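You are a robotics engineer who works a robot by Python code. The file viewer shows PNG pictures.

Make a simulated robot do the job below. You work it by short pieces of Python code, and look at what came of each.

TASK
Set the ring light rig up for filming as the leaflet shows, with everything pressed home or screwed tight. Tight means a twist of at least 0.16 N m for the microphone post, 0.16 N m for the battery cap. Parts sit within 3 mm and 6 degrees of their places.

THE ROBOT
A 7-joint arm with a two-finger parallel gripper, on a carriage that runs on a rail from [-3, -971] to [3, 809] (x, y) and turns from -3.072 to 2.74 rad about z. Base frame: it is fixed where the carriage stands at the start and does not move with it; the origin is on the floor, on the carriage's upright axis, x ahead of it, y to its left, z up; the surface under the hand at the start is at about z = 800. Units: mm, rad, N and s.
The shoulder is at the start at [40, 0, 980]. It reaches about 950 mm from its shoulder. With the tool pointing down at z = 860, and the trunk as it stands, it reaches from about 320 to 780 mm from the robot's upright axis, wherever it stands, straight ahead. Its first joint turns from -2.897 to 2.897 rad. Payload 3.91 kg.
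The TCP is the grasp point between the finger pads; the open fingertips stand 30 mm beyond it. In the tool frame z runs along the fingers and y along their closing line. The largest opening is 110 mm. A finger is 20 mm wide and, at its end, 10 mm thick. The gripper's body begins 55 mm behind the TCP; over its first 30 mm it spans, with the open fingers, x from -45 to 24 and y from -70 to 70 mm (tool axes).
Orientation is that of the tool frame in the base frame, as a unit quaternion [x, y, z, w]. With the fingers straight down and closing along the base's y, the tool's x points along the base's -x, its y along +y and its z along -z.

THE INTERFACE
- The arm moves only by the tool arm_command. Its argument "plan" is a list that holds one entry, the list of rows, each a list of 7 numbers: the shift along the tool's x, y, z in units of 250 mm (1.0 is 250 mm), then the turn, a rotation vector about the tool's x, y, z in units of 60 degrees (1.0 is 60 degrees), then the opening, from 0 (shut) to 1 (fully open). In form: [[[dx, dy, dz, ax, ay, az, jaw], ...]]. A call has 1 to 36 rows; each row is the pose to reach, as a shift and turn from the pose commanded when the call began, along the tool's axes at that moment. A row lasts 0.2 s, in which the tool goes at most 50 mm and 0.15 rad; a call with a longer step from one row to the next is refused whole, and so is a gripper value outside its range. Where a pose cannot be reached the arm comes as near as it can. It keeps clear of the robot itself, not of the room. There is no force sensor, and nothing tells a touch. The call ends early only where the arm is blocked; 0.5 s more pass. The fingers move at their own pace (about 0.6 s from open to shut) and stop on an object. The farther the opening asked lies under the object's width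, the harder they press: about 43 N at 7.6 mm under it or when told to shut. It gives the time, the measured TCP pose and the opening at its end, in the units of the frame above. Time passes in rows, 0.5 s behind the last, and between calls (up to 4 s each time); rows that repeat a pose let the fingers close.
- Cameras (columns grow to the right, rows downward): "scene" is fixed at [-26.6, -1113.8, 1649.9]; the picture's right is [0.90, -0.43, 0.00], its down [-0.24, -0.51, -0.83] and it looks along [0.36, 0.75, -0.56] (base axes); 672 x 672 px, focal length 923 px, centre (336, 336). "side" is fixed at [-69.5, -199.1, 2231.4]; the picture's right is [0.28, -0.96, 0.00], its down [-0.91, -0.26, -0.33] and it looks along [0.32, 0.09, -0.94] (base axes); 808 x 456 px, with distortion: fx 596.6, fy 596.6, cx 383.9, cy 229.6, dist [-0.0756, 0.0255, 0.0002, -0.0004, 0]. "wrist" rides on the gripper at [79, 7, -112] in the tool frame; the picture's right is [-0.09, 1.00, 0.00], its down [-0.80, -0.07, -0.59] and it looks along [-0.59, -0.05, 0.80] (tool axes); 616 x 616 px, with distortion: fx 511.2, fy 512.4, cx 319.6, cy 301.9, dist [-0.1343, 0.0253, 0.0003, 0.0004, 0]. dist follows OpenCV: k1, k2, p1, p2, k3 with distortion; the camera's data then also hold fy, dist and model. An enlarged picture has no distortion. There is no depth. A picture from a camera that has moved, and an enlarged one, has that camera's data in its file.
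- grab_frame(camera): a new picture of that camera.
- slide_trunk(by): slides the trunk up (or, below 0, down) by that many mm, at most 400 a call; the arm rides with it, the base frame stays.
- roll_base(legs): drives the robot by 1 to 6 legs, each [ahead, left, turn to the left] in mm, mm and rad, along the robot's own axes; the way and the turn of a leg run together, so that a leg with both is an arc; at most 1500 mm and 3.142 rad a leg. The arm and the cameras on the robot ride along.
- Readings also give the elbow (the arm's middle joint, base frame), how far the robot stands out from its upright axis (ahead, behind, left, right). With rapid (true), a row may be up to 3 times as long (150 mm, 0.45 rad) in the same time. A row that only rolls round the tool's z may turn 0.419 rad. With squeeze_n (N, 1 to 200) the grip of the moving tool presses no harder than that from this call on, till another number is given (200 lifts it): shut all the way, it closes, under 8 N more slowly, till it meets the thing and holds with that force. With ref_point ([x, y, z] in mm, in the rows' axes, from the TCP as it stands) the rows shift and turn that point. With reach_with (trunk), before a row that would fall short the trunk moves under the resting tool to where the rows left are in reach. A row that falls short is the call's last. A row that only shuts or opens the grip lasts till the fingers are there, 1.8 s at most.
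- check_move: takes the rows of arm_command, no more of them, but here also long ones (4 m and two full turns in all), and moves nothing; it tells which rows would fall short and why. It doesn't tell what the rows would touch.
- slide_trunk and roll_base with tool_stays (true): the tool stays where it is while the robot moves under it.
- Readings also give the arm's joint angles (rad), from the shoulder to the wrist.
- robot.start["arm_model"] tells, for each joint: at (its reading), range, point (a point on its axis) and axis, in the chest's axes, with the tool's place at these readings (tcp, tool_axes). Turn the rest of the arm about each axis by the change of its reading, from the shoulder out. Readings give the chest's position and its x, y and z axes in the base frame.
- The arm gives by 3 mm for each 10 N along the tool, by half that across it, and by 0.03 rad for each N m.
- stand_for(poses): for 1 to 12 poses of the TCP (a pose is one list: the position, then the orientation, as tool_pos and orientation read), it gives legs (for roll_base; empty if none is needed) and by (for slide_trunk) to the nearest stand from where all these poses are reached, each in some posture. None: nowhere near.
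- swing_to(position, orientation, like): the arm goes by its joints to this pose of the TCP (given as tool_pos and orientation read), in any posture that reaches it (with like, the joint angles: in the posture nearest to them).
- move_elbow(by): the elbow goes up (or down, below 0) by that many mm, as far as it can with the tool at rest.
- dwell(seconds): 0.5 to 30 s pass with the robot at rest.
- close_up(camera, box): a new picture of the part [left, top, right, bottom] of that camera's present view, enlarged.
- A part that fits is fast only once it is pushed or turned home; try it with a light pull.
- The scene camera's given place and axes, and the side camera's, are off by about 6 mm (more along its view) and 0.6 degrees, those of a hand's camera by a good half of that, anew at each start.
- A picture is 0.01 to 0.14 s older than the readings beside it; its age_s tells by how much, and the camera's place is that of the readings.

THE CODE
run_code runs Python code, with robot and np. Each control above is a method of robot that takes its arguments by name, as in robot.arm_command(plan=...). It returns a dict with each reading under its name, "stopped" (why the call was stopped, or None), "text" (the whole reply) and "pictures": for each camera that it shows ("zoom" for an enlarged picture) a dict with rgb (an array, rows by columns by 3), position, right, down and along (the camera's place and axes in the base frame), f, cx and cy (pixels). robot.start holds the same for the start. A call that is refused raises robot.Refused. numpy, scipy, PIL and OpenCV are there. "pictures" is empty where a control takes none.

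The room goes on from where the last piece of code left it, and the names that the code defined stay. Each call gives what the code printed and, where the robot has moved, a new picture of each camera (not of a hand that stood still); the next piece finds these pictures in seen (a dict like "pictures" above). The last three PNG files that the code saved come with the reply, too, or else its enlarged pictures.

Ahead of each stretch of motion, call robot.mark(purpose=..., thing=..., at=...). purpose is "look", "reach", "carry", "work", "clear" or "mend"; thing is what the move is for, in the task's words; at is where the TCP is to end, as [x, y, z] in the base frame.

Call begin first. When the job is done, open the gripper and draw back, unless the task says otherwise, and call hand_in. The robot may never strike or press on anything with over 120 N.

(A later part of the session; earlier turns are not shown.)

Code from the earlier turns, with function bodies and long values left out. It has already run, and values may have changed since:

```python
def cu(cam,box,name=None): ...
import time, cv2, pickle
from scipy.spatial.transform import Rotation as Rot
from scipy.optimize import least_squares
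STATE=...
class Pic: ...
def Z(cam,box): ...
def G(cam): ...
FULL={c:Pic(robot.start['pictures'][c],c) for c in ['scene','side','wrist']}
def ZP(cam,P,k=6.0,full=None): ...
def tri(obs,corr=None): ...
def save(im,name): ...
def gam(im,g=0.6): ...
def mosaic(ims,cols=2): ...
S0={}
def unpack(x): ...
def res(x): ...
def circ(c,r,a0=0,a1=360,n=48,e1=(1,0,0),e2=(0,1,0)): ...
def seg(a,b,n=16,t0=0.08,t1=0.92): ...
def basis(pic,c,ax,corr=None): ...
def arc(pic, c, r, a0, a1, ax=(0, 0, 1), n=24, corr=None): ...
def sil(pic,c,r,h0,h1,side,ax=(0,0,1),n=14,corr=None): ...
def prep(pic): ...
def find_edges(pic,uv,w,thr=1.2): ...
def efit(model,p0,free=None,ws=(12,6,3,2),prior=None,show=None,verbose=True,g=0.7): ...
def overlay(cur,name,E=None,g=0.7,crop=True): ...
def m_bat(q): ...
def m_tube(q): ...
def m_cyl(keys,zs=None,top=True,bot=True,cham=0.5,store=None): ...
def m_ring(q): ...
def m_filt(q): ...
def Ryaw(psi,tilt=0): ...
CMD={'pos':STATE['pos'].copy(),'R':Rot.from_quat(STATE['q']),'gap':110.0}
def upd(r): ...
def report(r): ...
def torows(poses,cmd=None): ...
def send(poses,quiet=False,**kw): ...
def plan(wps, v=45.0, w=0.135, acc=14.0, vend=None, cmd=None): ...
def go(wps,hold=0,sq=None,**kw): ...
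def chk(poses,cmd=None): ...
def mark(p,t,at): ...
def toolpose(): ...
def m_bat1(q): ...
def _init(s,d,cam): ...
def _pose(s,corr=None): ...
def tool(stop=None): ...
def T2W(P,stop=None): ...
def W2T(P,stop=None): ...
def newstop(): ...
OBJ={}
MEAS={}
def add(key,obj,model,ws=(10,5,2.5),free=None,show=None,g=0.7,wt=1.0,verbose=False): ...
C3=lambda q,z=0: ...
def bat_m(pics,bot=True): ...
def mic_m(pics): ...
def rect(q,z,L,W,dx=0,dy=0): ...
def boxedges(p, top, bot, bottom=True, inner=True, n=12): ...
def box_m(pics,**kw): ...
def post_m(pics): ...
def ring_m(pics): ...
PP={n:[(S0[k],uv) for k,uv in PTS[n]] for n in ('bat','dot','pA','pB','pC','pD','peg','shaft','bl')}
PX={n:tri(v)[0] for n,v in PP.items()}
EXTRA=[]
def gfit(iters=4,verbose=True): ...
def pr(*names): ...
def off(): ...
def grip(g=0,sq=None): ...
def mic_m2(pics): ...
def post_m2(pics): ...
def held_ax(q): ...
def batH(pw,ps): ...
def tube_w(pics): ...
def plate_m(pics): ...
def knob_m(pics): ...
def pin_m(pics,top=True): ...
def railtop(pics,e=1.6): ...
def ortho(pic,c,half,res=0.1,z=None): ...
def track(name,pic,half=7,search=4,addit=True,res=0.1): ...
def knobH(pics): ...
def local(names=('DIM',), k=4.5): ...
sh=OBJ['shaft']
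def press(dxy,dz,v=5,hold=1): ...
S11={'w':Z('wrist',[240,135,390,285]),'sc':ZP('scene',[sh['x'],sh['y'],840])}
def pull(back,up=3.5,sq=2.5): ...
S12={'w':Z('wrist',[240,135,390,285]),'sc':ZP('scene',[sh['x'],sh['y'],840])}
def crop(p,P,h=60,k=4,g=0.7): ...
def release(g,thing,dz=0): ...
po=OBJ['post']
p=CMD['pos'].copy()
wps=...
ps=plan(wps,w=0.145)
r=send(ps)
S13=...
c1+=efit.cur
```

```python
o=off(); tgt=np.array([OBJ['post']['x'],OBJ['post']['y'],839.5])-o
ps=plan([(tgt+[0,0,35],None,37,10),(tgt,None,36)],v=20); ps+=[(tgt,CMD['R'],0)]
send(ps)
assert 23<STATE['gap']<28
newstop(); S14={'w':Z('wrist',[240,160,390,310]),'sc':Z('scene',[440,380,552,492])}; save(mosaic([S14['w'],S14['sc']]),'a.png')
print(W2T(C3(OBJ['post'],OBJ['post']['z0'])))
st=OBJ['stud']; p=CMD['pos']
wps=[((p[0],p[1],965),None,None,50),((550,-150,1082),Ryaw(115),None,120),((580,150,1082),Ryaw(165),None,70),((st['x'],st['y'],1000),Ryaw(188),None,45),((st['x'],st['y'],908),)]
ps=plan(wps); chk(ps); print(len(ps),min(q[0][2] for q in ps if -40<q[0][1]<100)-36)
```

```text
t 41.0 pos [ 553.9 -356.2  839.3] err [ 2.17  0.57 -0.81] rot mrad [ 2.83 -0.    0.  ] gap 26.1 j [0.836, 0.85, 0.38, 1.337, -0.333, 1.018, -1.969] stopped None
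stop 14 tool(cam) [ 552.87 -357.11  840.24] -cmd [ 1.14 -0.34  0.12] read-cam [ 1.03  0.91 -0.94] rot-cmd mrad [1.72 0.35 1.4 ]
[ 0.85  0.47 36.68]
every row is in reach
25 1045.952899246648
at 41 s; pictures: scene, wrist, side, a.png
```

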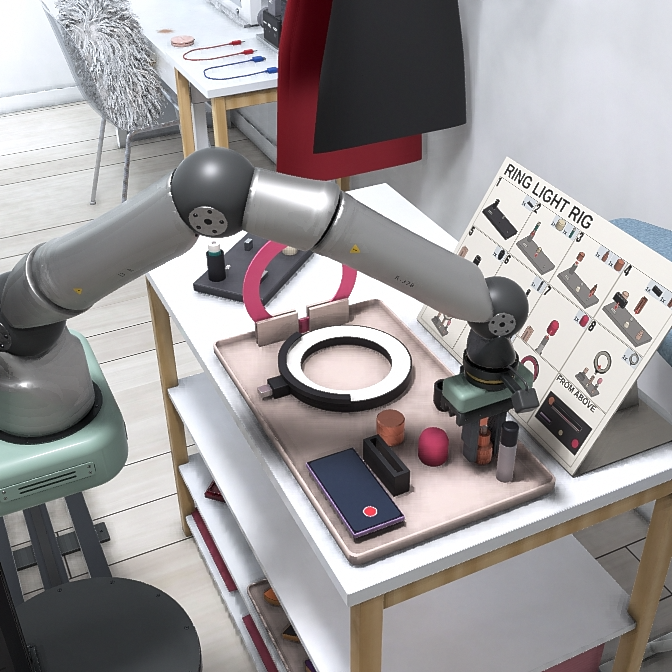

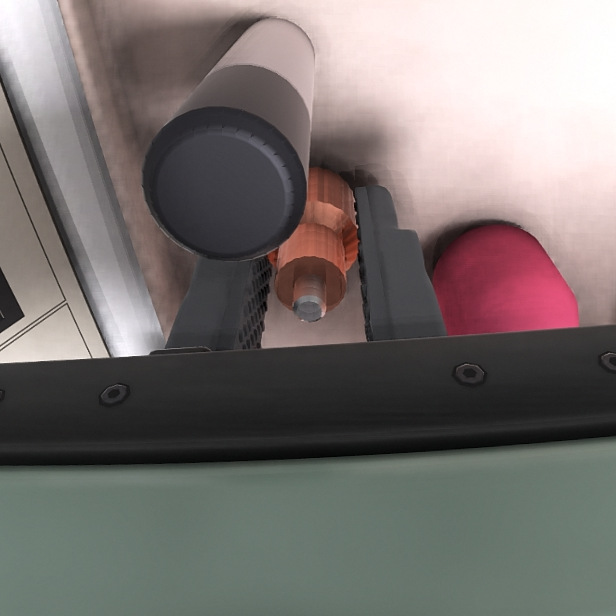

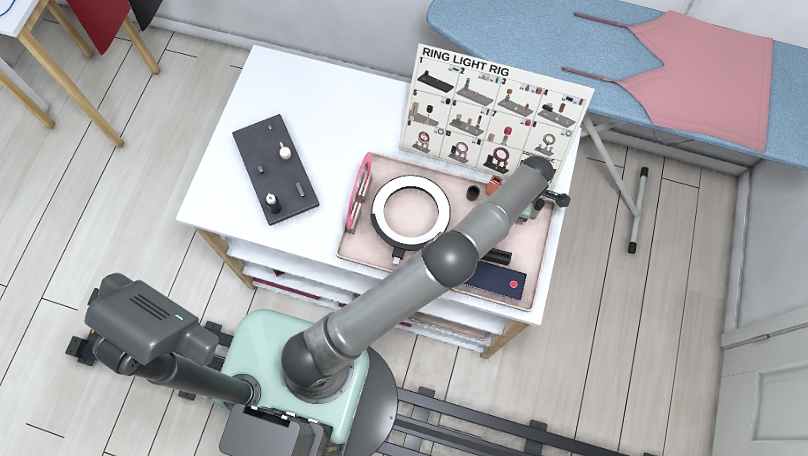

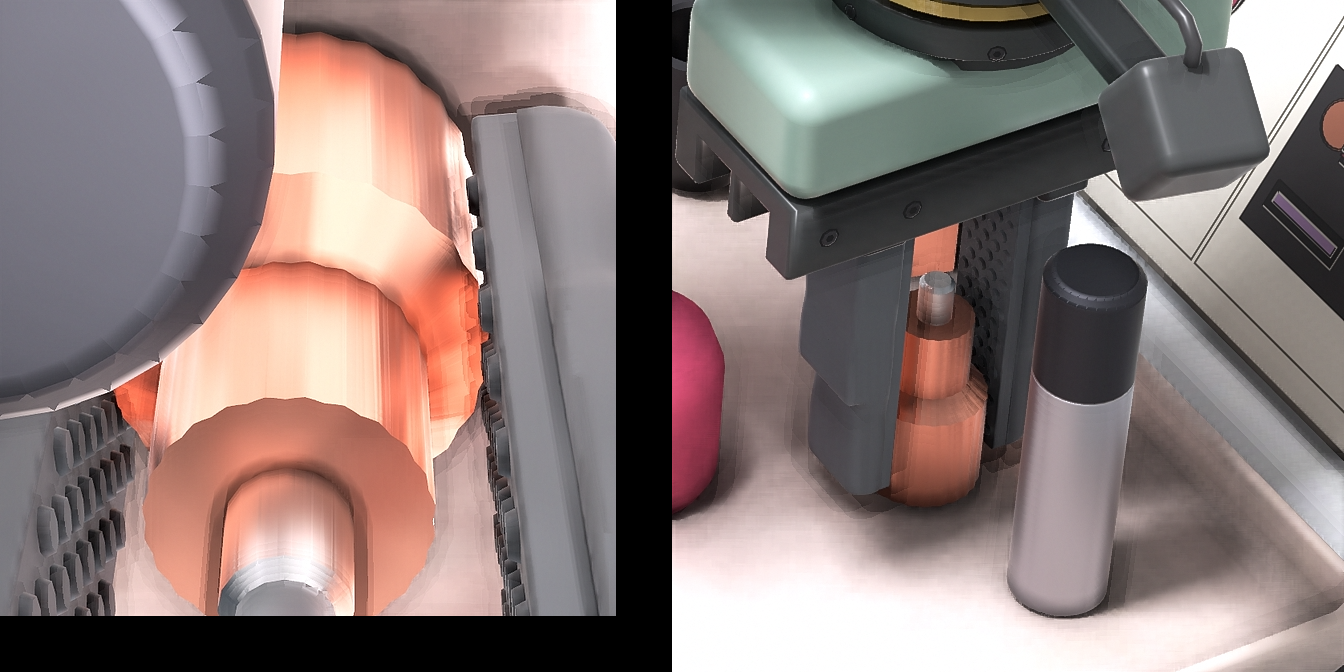

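```python
mark('carry','microphone post',(st['x'],st['y'],860))
r=send(ps); newstop(); print(r['text'])
S15={'w':Z('wrist',[230,130,400,300]),'wp':Z('wrist',[240,165,400,325]),'sc':ZP('scene',[st['x'],st['y'],860])}; save(mosaic([S15['w'],S15['sc']]),'a.png')
```

```text
t 46.5 pos [600.  322.7 908.3] err [-0.58  0.01  0.3 ] rot mrad [-0.   -0.   -5.56] gap 26.1 j [-0.131, 0.925, 0.777, 1.164, -0.627, 1.281, -2.407] stopped None
stop 15 tool(cam) [600.41 321.73 907.13] -cmd [-0.17 -0.96 -0.87] read-cam [-0.41  0.97  1.17] rot-cmd mrad [-2.87 -2.33 -3.74]
t: 46.5
tool_pos: [600.0, 322.7, 908.3]
orientation: [0.998, 0.067, 0.0, 0.0]
finger_gap: 26.1
joint angles: [-0.131, 0.925, 0.777, 1.164, -0.627, 1.281, -2.407]
elbow: [354.2, 68.5, 1184.2]
joints allow a turn about the tool's z of: [6.109, -0.698]
trunk travel left (down, up): [-425.0, 165.0]
robot x, y, heading: [-2.1, -0.8, -0.001]
stands out: [702.0, 209.0, 1019.0, 1182.0]
chest position: [-0.6, -0.5, 980.6]
chest axes: [[1.0, 0.0, 0.0], [0.0, 1.0, 0.0], [0.0, 0.0, 1.0]]
at 46 s; pictures: scene, wrist, side, a.png
```

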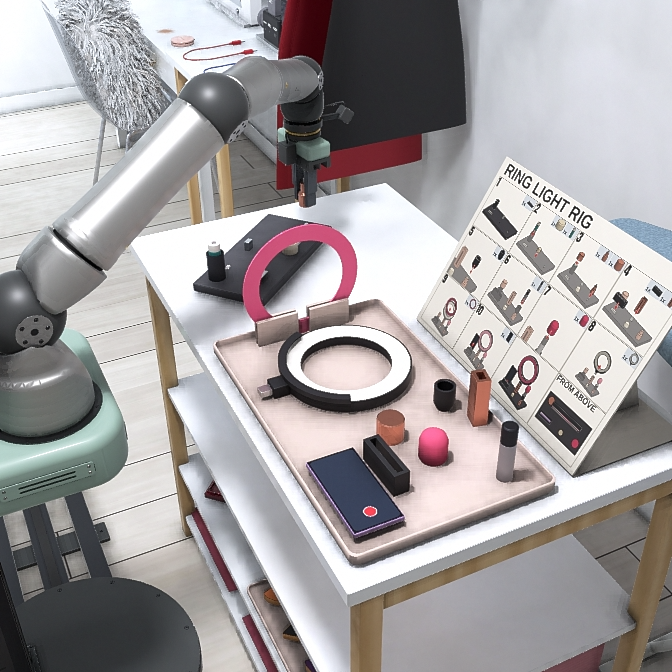

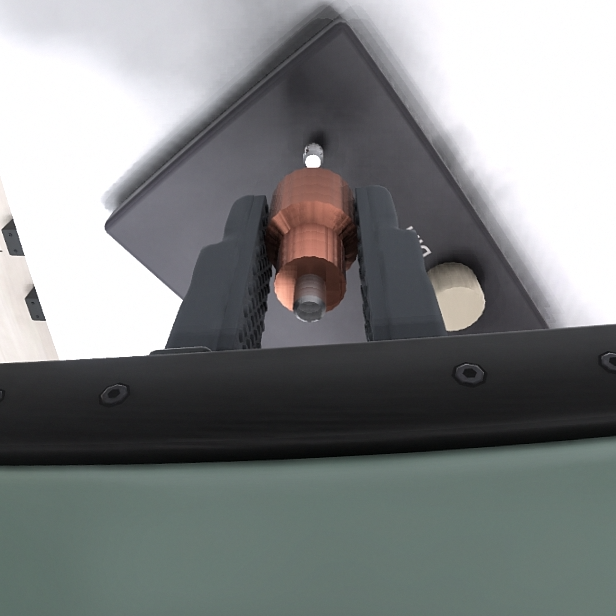

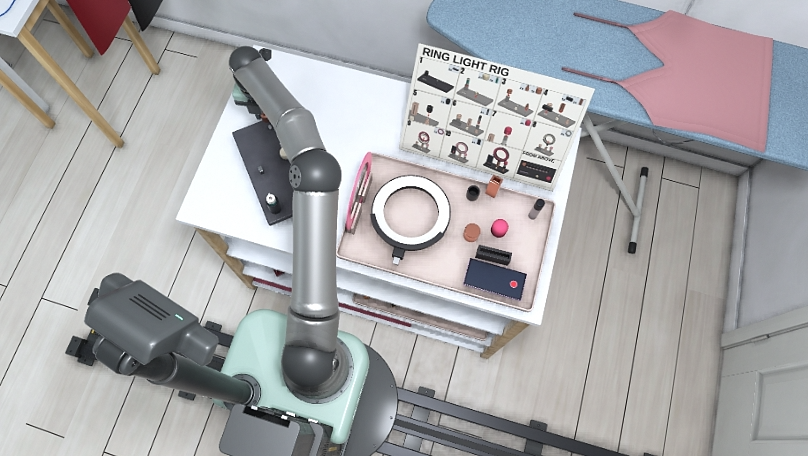

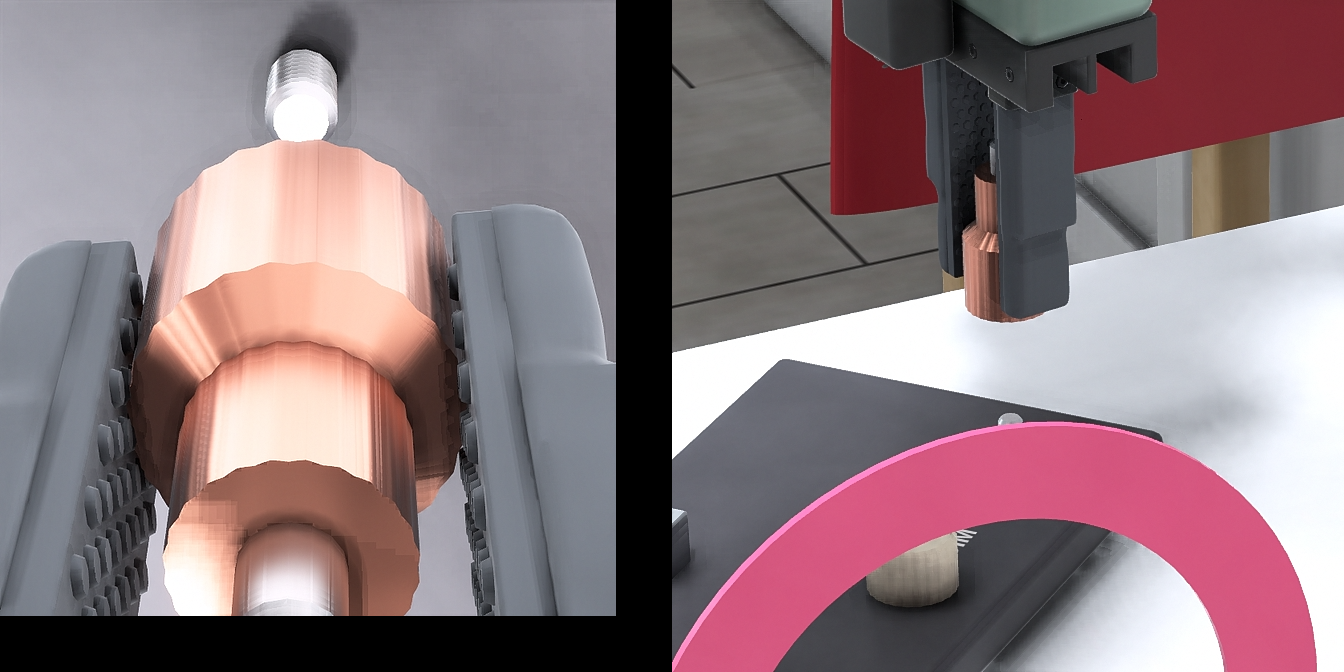

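```python
S15['ws']=Z('wrist',[262,100,365,203]); S15['wc']=Z('wrist',[280,0,400,120]); S15['wk']=Z('wrist',[395,230,515,350])
add('stud15','stud',pin_m([S15['ws']],top=False),free=['x','y'],ws=(20,10,5,3),verbose=True); c1=efit.cur
def postH(pics,ps=()):
    def m(q):
        B=OBJ['post']; ax=held_ax(q); c=np.array([q['x'],q['y'],q['z']]); o=[]
        for p in pics: o+=[(p,arc(p,c,B['r'],-60,60,ax,n=40)),(p,arc(p,c+ax*(B['z2']-B['z0']),B['r2'],-130,130,ax,n=60))]+[(p,sil(p,c,B['r2'],30,42,s,ax)) for s in(-1,1)]
        for p in ps: o+=[(p,sil(p,c,B['r'],2,19,-1,ax)),(p,arc(p,c,B['r'],-70,20,ax)),(p,sil(p,c,B['r2'],30,42,-1,ax))]
        return o
    return m
c=T2W([0.8,0,36.7]); OBJ['postH']=dict(x=c[0],y=c[1],z=c[2],tx=0,ty=0)
add('postH15','postH',postH([S15['wp']]),free=['x','y','z'],ws=(14,8,5),verbose=True); c1+=efit.cur
add('postH15s','postH',postH([],[S15['sc']]),free=['x','z'],ws=(8,4,2),verbose=True); c1+=efit.cur
EXTRA.append(({('o','postH')},lambda:np.array([OBJ['postH']['tx'],OBJ['postH']['ty']])/6))
OBJ['knobP']=dict(OBJ['knob'],x=OBJ['shaft']['x'],y=OBJ['shaft']['y'],z0=820,zt=837.6)
add('knobP15','knobP',lambda q:[(S15['wk'],arc(S15['wk'],C3(q,q['z0']),q['r'],-20,70)),(S15['wk'],arc(S15['wk'],C3(q,q['zt']),q['rt'],120,200)),(S15['sc'],arc(S15['sc'],C3(q,q['z0']),q['r'],-75,75))]+[(S15['sc'],sil(S15['sc'],C3(q),q['r'],822,828,s,n=6)) for s in(-1,1)],free=['x','y','z0'],ws=(10,5,3),verbose=True); c1+=efit.cur
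MEAS.pop('knobP15')
overlay(c1,'a.png'); gfit(); pr('stud','postH'); HP=W2T([OBJ['postH'][k] for k in 'xyz']); print(HP); save(S15['wc'],'b.png')
```

```text
x=601.61(±0.03) y=322.44(±0.02) | n 30 med 0.42
x=601.95(±0.06) y=321.94(±0.01) z=871.22(±0.11) | n 130 med 0.74
x=600.19(±0.08) z=872.33(±0.09) | n 54 med 0.25
x=537.30(±0.07) y=256.46(±0.12) z0=820.03(±0.08) | n 56 med 0.21
scene [ 2.38  1.   -7.15 -8.47 -0.91 11.4 ] [1.04 1.   1.1  0.66 0.69 0.67]
side [-0.31  3.43  5.14  2.47 -5.11 -2.8 ] [2.12 1.96 0.96 1.28 1.32 0.6 ]
wrist [ 2.71  4.79  1.94 -2.26 -4.85 -0.8 ] [0.27 0.31 0.39 0.92 0.94 0.89]
PM [  79.18    7.33 -112.  ] step 0.032
{3: array([ 0.19,  0.02, -0.07, -0.13,  0.36, -0.38]), 4: array([ 0.07, -0.38, -0.01, -0.92,  0.08, -0.29]), 9: array([ 0.23,  0.08, -0.46, -0.08, -0.56,  0.11]), 10: array([ 0.02, -0.17,  0.06, -0.34, -0.06, -0.09]), 13: array([ 0.57,  0.02, -0.69,  3.14, -2.  ,  0.15]), 15: array([-0.55,  0.17,  0.37, -0.56, -0.09, -0.14])}
{'batsc_p1': 0.38, 'batsd_p1': 0.34, 'batwb': 0.2, 'mic0': 0.3, 'post0': 0.35, 'mic1': 0.24, 'post1': 0.29, 'hold0': 0.22, 'col0': 0.3, 'cap0': 0.24, 'cup0': 0.52, 'tube0': 0.28, 'ring0': 0.17, 'mic2': 0.23, 'post2': 0.24, 'bat2': 0.24, 'bat2s': 0.4, 'tube3': 0.22, 'batH3w': 0.22, 'batH3s': 0.27, 'peg0': 0.2, 'plate0': 0.13, 'tube4': 0.15, 'hold2': 0.12, 'knob0': 0.16, 'shaft0': 0.3, 'shaft9': 0.2, 'stud0': 0.4, 'stud9': 0.2, 'rail9': 0.22, 'rail0': 0.5, 'post13': 0.34, 'mic13': 0.45, 'stud15': 0.18, 'postH15': 0.16, 'postH15s': 0.22, 'pt bat': 0.46, 'pt dot': 0.02, 'pt pA': 0.61, 'pt pB': 0.81, 'pt pC': 0.33, 'pt pD': 0.52, 'pt DIM': 0.09, 'pt UP': 0.36}
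stud x=600.81 y=322.49 r=3.93 z0=819.75 zt=830.65
postH x=601.10 y=322.02 z=871.44 tx=-1.87 ty=0.83
[ 1.36 -0.13 36.05]
at 46 s; pictures: a.png, b.png
```

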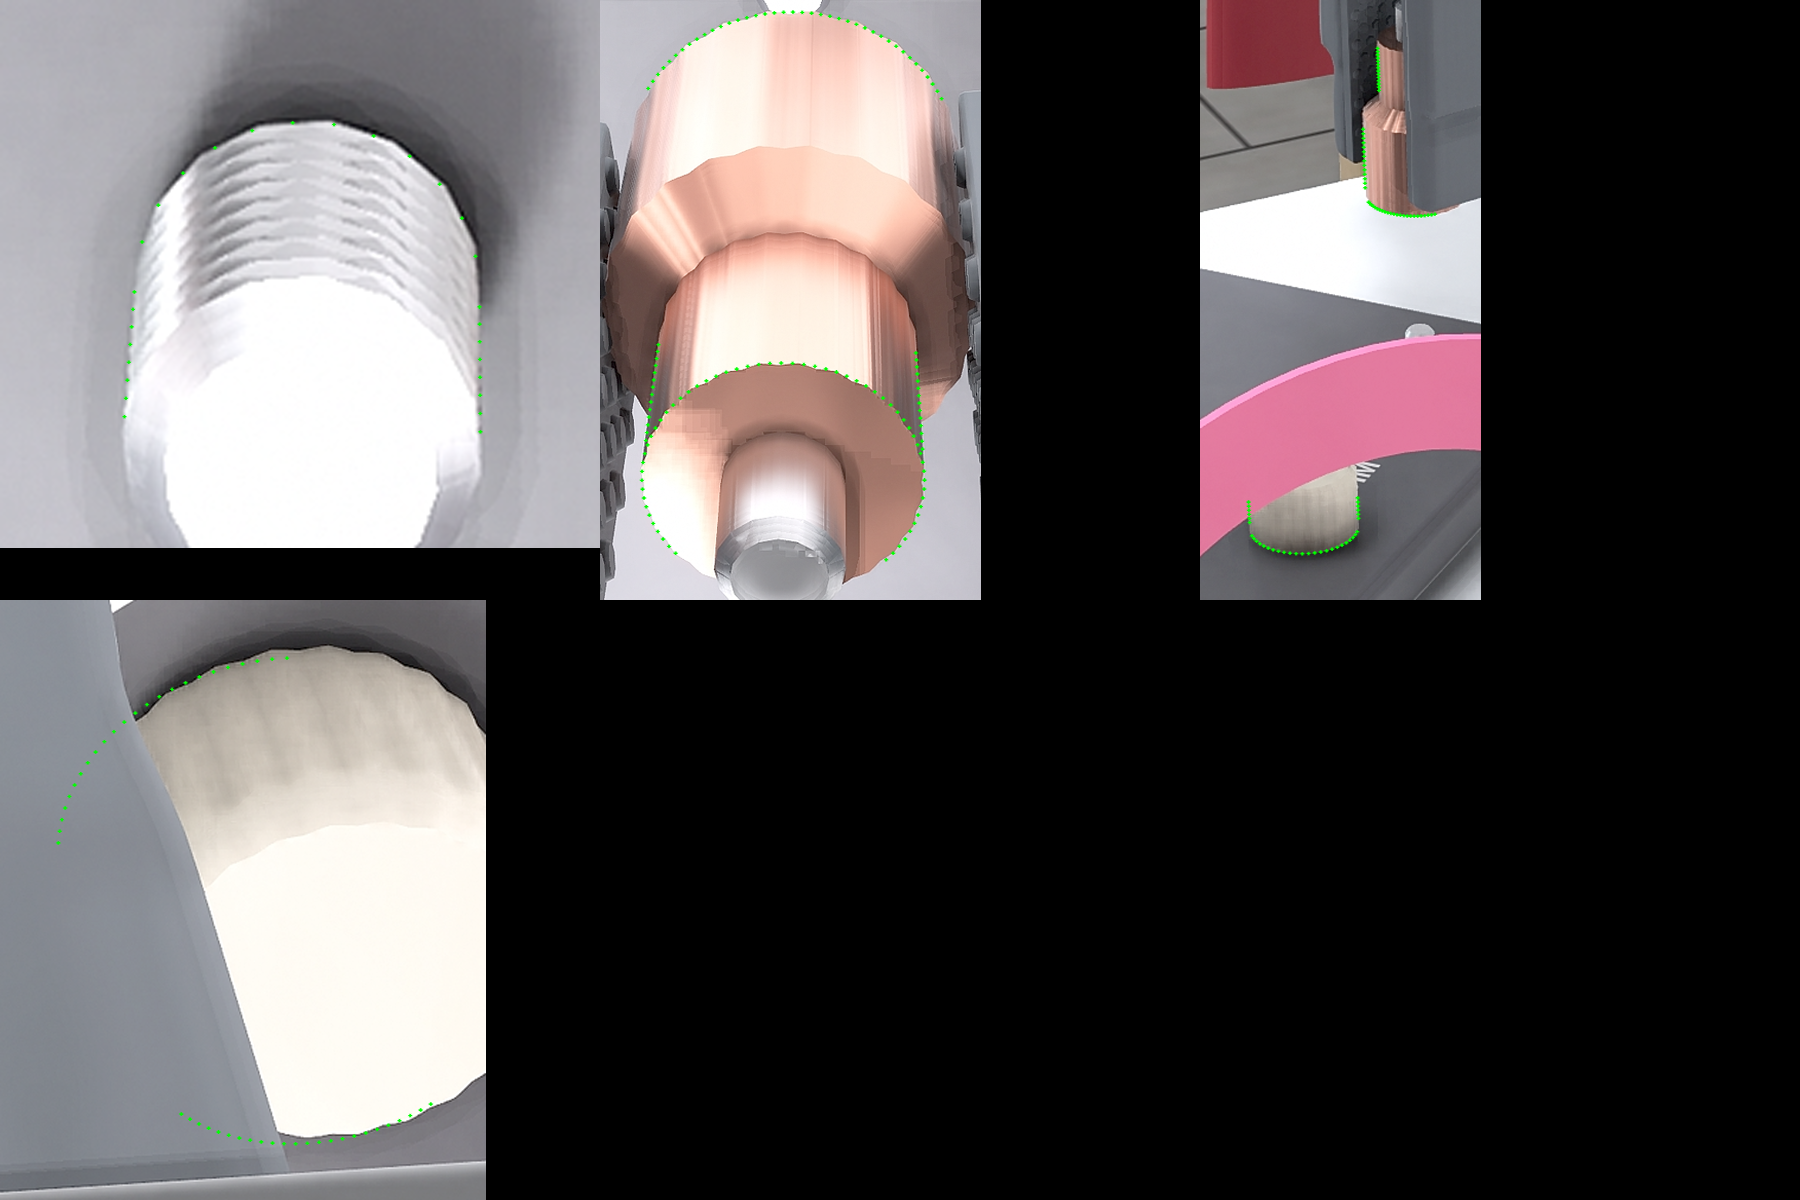

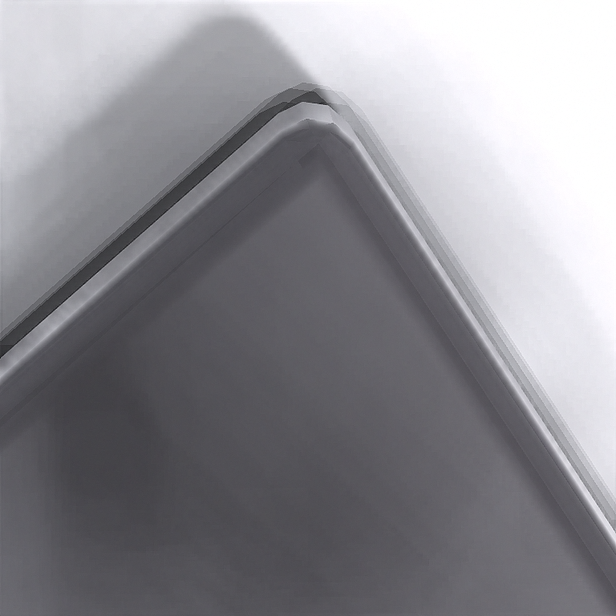

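```python
PP['C1']=[(S15['wc'],(316.,135.))]; PX['C1']=S15['wc'].onz(np.array([316.,135]),818.5)
st=OBJ['stud']; cur=T2W(HP); d=np.array([st['x']-cur[0],st['y']-cur[1],0])
go([(CMD['pos']+d+[0,0,838-cur[2]],None,None,3),(CMD['pos']+d+[0,0,825.0-cur[2]],)],v=14,vend=(10,3)); newstop()
p=ZP('wrist',PX['C1'],5,FULL['wrist']); e=track('C1',p,half=6,addit=False)-PX['C1']; print(T2W(HP),T2W(HP)-e)
S16={'w':Z('wrist',[230,130,400,300]),'sc':ZP('scene',[st['x'],st['y'],860])}; save(mosaic([S16['w'],S16['sc']]),'a.png')
```

```text
7 rows
t 48.2 pos [600.6 323.1 862.2] err [ 0.31 -0.06  0.64] rot mrad [-2.   -0.14  2.56] gap 26.1 j [-0.133, 0.974, 0.752, 1.204, -0.653, 1.201, -2.398] stopped None
stop 16 tool(cam) [600.3  323.38 862.9 ] -cmd [0.01 0.22 1.33] read-cam [ 0.3  -0.28 -0.7 ] rot-cmd mrad [-1.63 -0.12  3.59]
track C1 score 0.94 seen at [649.97 315.16 818.5 ] vs [649.27 313.96 818.5 ]
[601.63 323.64 826.84] [600.93 322.44 826.84]
at 48 s; pictures: scene, wrist, side, a.png
```

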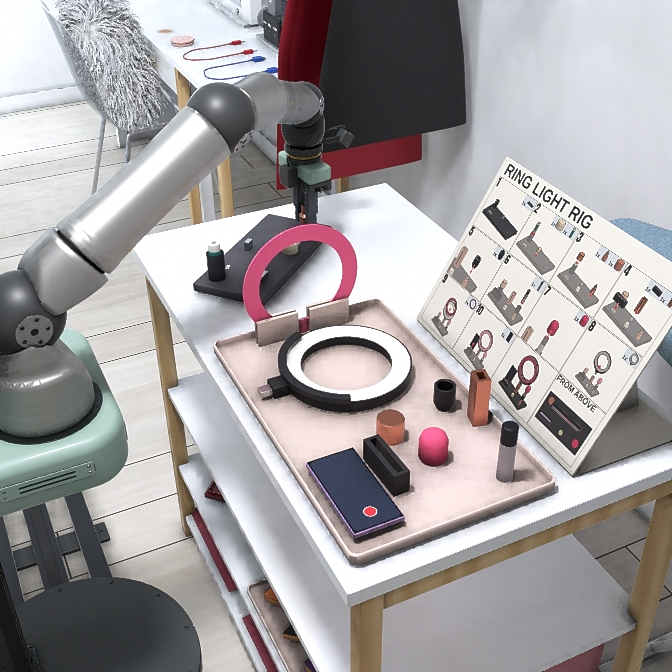

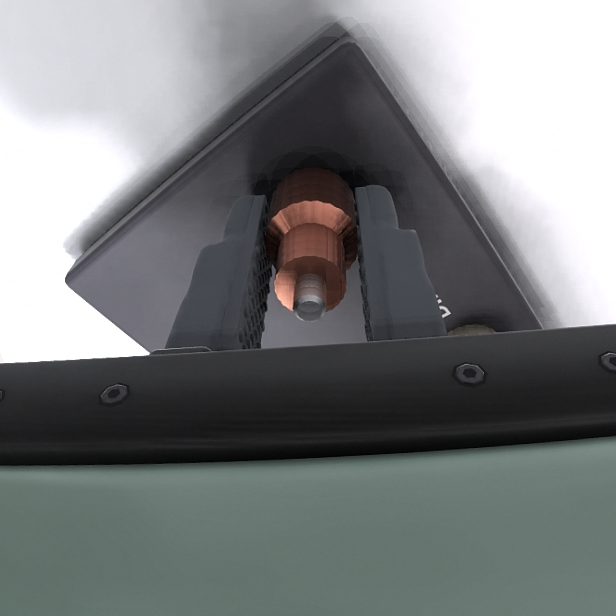

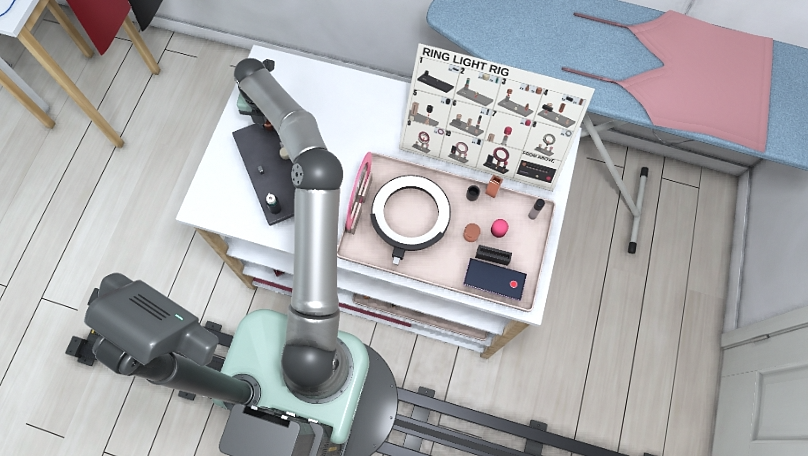

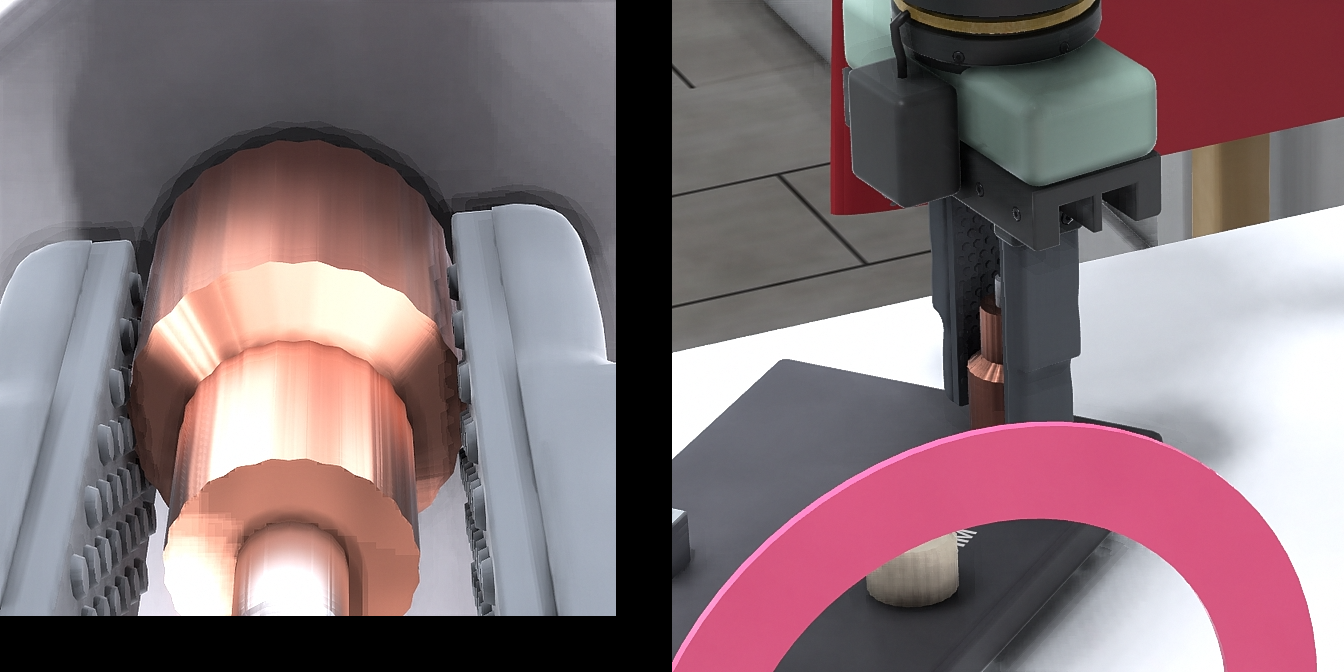

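```python
def shift(pa,pb,P,h=40,guess=(0,0,0),s=25):
    # displacement (sideways in the picture, and upward) of the patch round point P between two pictures of a fixed camera
    P=np.asarray(P,float); ua=np.round(pa.proj(P)).astype(int); ub=np.round(pb.proj(P+guess)).astype(int)
    f=lambda p:(lambda I:cv2.GaussianBlur(I,(0,0),1)-cv2.GaussianBlur(I,(0,0),5))(cv2.cvtColor(gam(p.rgb),cv2.COLOR_RGB2GRAY).astype(np.float32))
    A=f(pa)[ua[1]-h:ua[1]+h,ua[0]-h:ua[0]+h]; B=np.pad(f(pb),100)[ub[1]-h-s+100:ub[1]+h+s+100,ub[0]-h-s+100:ub[0]+h+s+100]
    S=cv2.matchTemplate(B,A,cv2.TM_CCOEFF_NORMED); j,i=np.unravel_index(S.argmax(),S.shape); j=np.clip(j,1,S.shape[0]-2); i=np.clip(i,1,S.shape[1]-2)
    sp=lambda a,b,c:0.5*(a-c)/(a-2*b+c); uv=ub+[i-s+sp(*S[j,i-1:i+2]),j-s+sp(*S[j-1:j+2,i])]+(pa.proj(P)-ua)
    R,_=pb.pose(); rt=R[:,0]*[1,1,0]; rt/=np.linalg.norm(rt)
    x=least_squares(lambda x:pb.proj(P+np.array(guess)+rt*x[0]+[0,0,x[1]])-uv,[0,0]).x
    return round(x[0],2),round(x[1]+guess[2],2),round(float(S.max()),2)
print(shift(S15['sc'],S16['sc'],T2W([13,0,0],15),h=22,guess=(-0.2,0.4,-45)), CMD['pos'][2]-908)
print(shift(S15['sc'],S16['sc'],T2W([0,30,-45],15),h=40,guess=(-0.2,0.4,-45)))
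print(shift(S15['sc'],S16['sc'],[536,255,825],h=40))
```

```text
(np.float64(0.68), np.float64(-38.71), 0.92) -46.43835049969255
(np.float64(1.15), np.float64(-45.89), 0.48)
(np.float64(0.0), np.float64(0.0), 1.0)
at 48 s; pictures: none, as the robot has not moved
```

```python
mark('work','microphone post',CMD['pos']+[0,0,-6])
p=CMD['pos'].copy(); send([(p+[0,0,-2],CMD['R'],0),(p+[0,0,-4],CMD['R'],0)]); newstop()
S17={'sc':ZP('scene',[st['x'],st['y'],860])}
print(shift(S16['sc'],S17['sc'],T2W([0,30,-55],16),h=45,guess=(0,0,-2)))
print(T2W(HP))
```

```text
t 48.7 pos [601.5 324.1 860.8] err [1.21 0.94 3.24] rot mrad [-1.99 -0.14  2.42] gap 26.1 j [-0.124, 0.984, 0.773, 1.206, -0.674, 1.203, -2.384] stopped None
stop 17 tool(cam) [600.64 322.35 860.99] -cmd [ 0.34 -0.8   3.43] read-cam [ 0.86  1.75 -0.19] rot-cmd mrad [-0.54 -1.37  2.89]
(np.float64(-0.27), np.float64(-2.01), 0.99)
[602.02 322.65 824.94]
at 49 s; pictures: scene, wrist, side, 171_zoom.png
```

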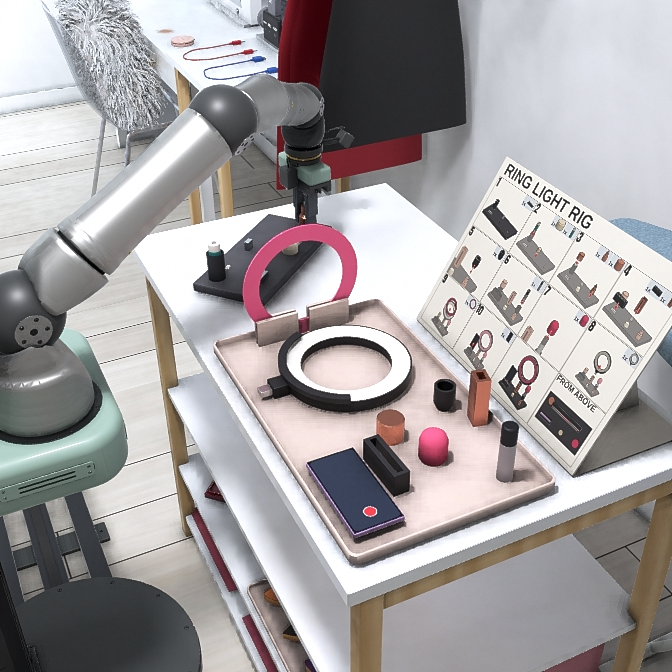

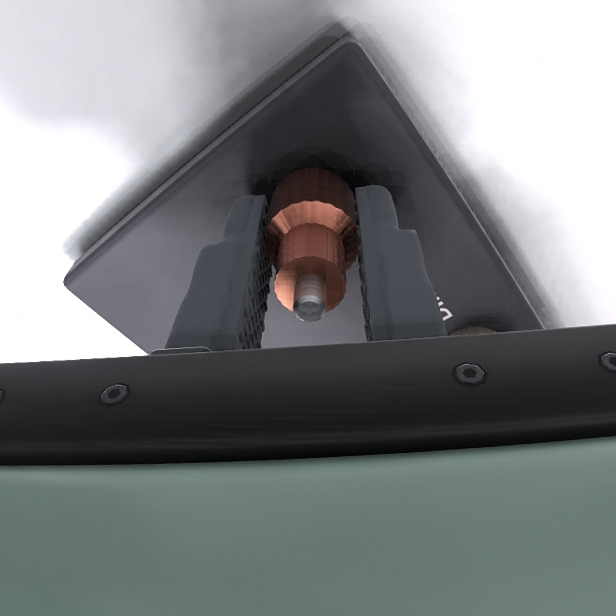

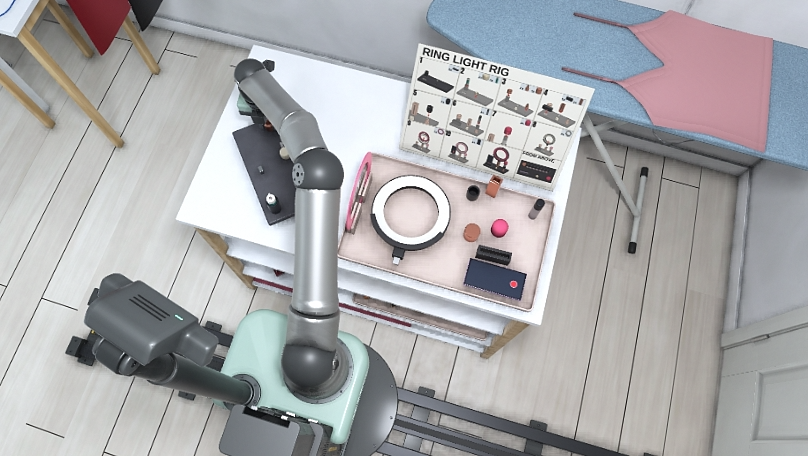

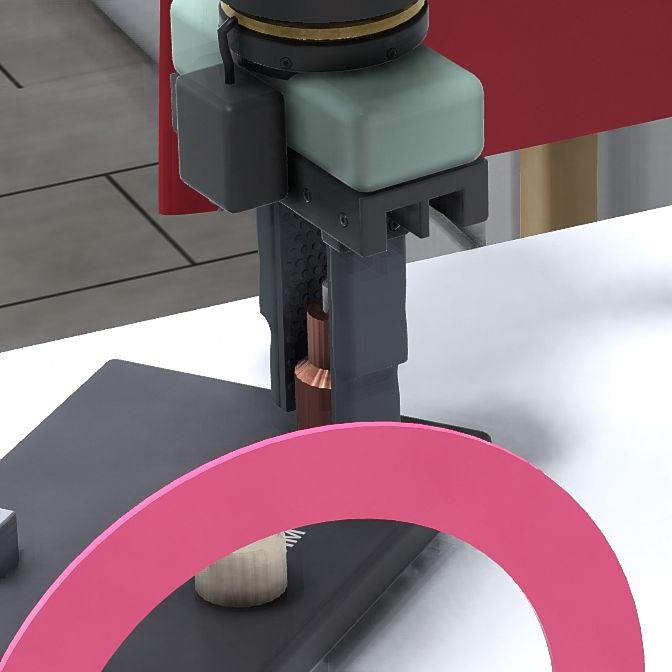

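```python
def turnposes(deg,dz,H,w=0.3,gap=None,cmd=None):
    cmd=cmd or CMD; h=np.array([H[0],H[1],0.]); c=cmd['pos']+cmd['R'].apply(h); A=np.radians(abs(deg))
    n=max(2,int(np.ceil(A/w))+2); u=np.minimum(1,np.minimum((np.arange(n)+0.5)/2,(n-np.arange(n)-0.5)/2)); s=np.cumsum(u)/u.sum(); out=[]
    for t in s:
        R=Rot.from_euler('z',deg*t,degrees=True)*cmd['R']; out.append((c-R.apply(h)+[0,0,dz*t],R,cmd['gap'] if gap is None else gap))
    return out
def send_turn(ps,**kw):
    # rows may exceed half a turn, so the rotation vector is written out unwrapped
    Ri=CMD['R'].inv(); rows=[]; ang=0; prev=CMD['R']
    for p,R,g in ps:
        ang+=(prev.inv()*R).as_rotvec()[2]; prev=R
        rows.append([*map(float,Ri.apply(p-CMD['pos'])/250),0.,0.,float(ang/(np.pi/3)),float(g/110)])
    r=robot.arm_command(plan=[rows],**kw); CMD.update(pos=np.array(ps[-1][0]),R=ps[-1][1],gap=ps[-1][2]); upd(r); report(r)
    if r['stopped'] or 'short' in r['text']: print('!!',r['text'])
    print([l for l in r['text'].split('\n') if 'allow' in l]); return r
S17['w']=Z('wrist',[240,165,400,325])
try:
    r=send_turn(turnposes(-300,-3.0,HP,w=0.3),squeeze_n=12)
except robot.Refused as e:
    print('refused',e); r=None
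if r:
    newstop(); print(T2W(HP)); S18={'w':Z('wrist',[240,165,400,325]),'sc':ZP('scene',[st['x'],st['y'],860])}; save(mosaic([S17['w'],S18['w']]),'a.png'); save(S18['sc'],'b.png')
```

```text
t 53.1 pos [600.9 322.2 859.4] err [-0.33  0.04  4.84] rot mrad [4.43 0.58 1.38] gap 26.2 j [-0.698, 0.878, -0.323, 1.208, 0.283, 1.096, 2.311] stopped None
["joints allow a turn about the tool's z of: [0.873, -5.934]"]
stop 18 tool(cam) [600.81 321.59 860.19] -cmd [-0.42 -0.57  5.63] read-cam [ 0.09  0.61 -0.79] rot-cmd mrad [4.36 0.   0.98]
[601.2  323.05 824.15]
at 53 s; pictures: scene, wrist, side, a.png, b.png
```

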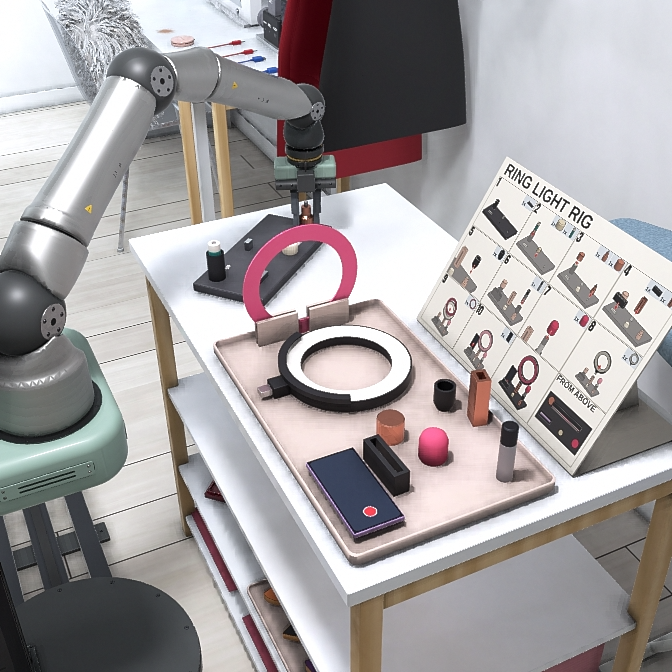

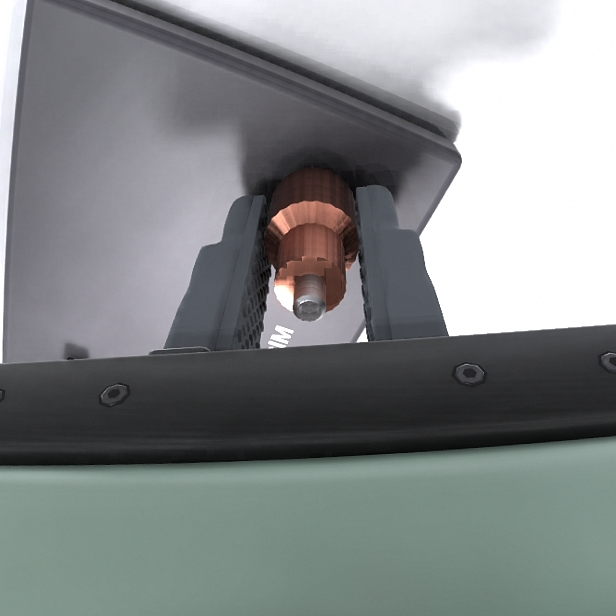

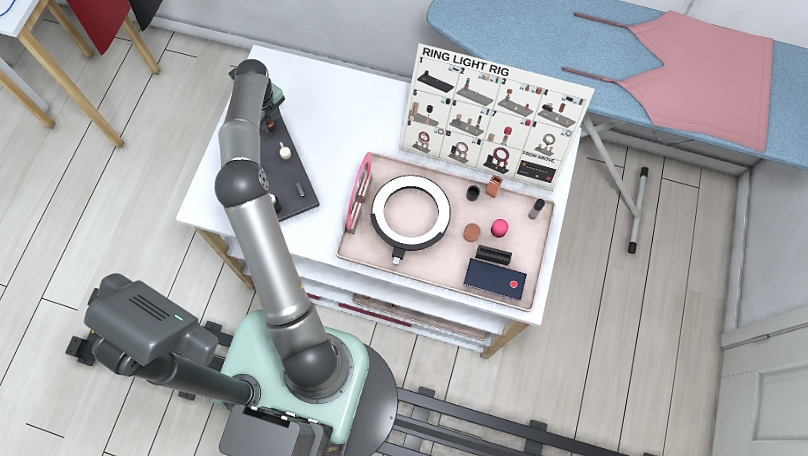

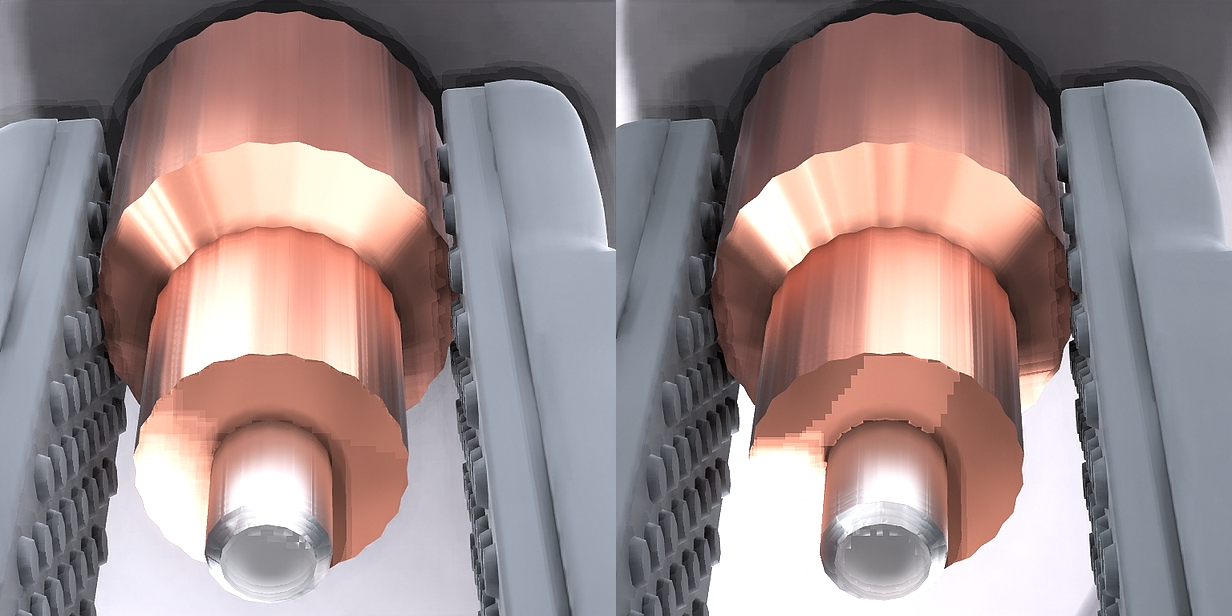

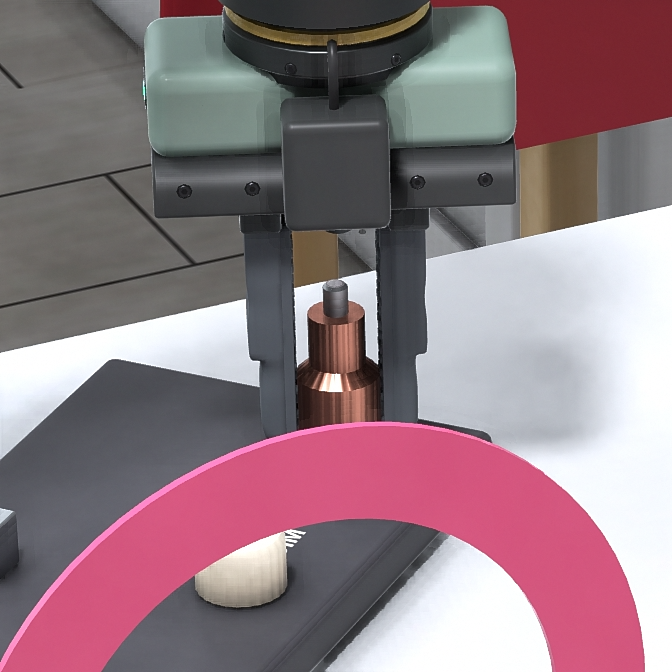

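```python
def post_sc(p,full=True):
    def m(q):
        B=OBJ['post']; c=np.array([q['x'],OBJ['stud']['y'],q['z']]); h=B['z2']-B['z0']
        if full: return [(p,sil(p,c,B['r2'],30,42,s)) for s in(-1,1)]+[(p,arc(p,c+[0,0,h],B['r2'],-100,100)),(p,arc(p,c+[0,0,q['h1']],B['r'],-70,70))]
        return [(p,sil(p,c,B['r2'],30,42,-1)),(p,arc(p,c+[0,0,h],B['r2'],-140,-25)),(p,arc(p,c+[0,0,q['h1']],B['r'],-75,-20))]
    return m
q0=efit(lambda q:[(p,arc(p,C3(OBJ['post'],OBJ['post']['z0']+q['h1']),OBJ['post']['r'],-70,70)) for p in [S0['sc_p1']]],dict(h1=21.5),ws=(6,3,2)); H1=q0['h1']
a=efit(post_sc(S17['sc'],False),dict(x=601,z=824.5,h1=H1),free=['x','z'],ws=(4,2)); c1=efit.cur
b=efit(post_sc(S18['sc']),dict(x=601,z=823.5,h1=H1),free=['x','z'],ws=(4,2)); c1+=efit.cur
b=efit(post_sc(S18['sc'],False),dict(x=601,z=823.5,h1=H1),free=['x','z'],ws=(4,2))
S18['sd']=ZP('side',[st['x'],st['y'],830]); overlay(c1,'a.png')
save(mosaic([crop(S17['sc'],[601,322.5,860],70),crop(S18['sc'],[601,322.5,860],70),crop(S18['sd'],[601,322.5,830],70)],3),'b.png')
```

```text
h1=20.26(±0.28) | n 5 med 1.11
x=600.99(±0.09) z=824.27(±0.13) | n 40 med 0.31
x=601.13(±0.07) z=823.21(±0.11) | n 66 med 0.22
x=601.20(±0.08) z=823.10(±0.10) | n 47 med 0.02
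at 53 s; pictures: a.png, b.png
```

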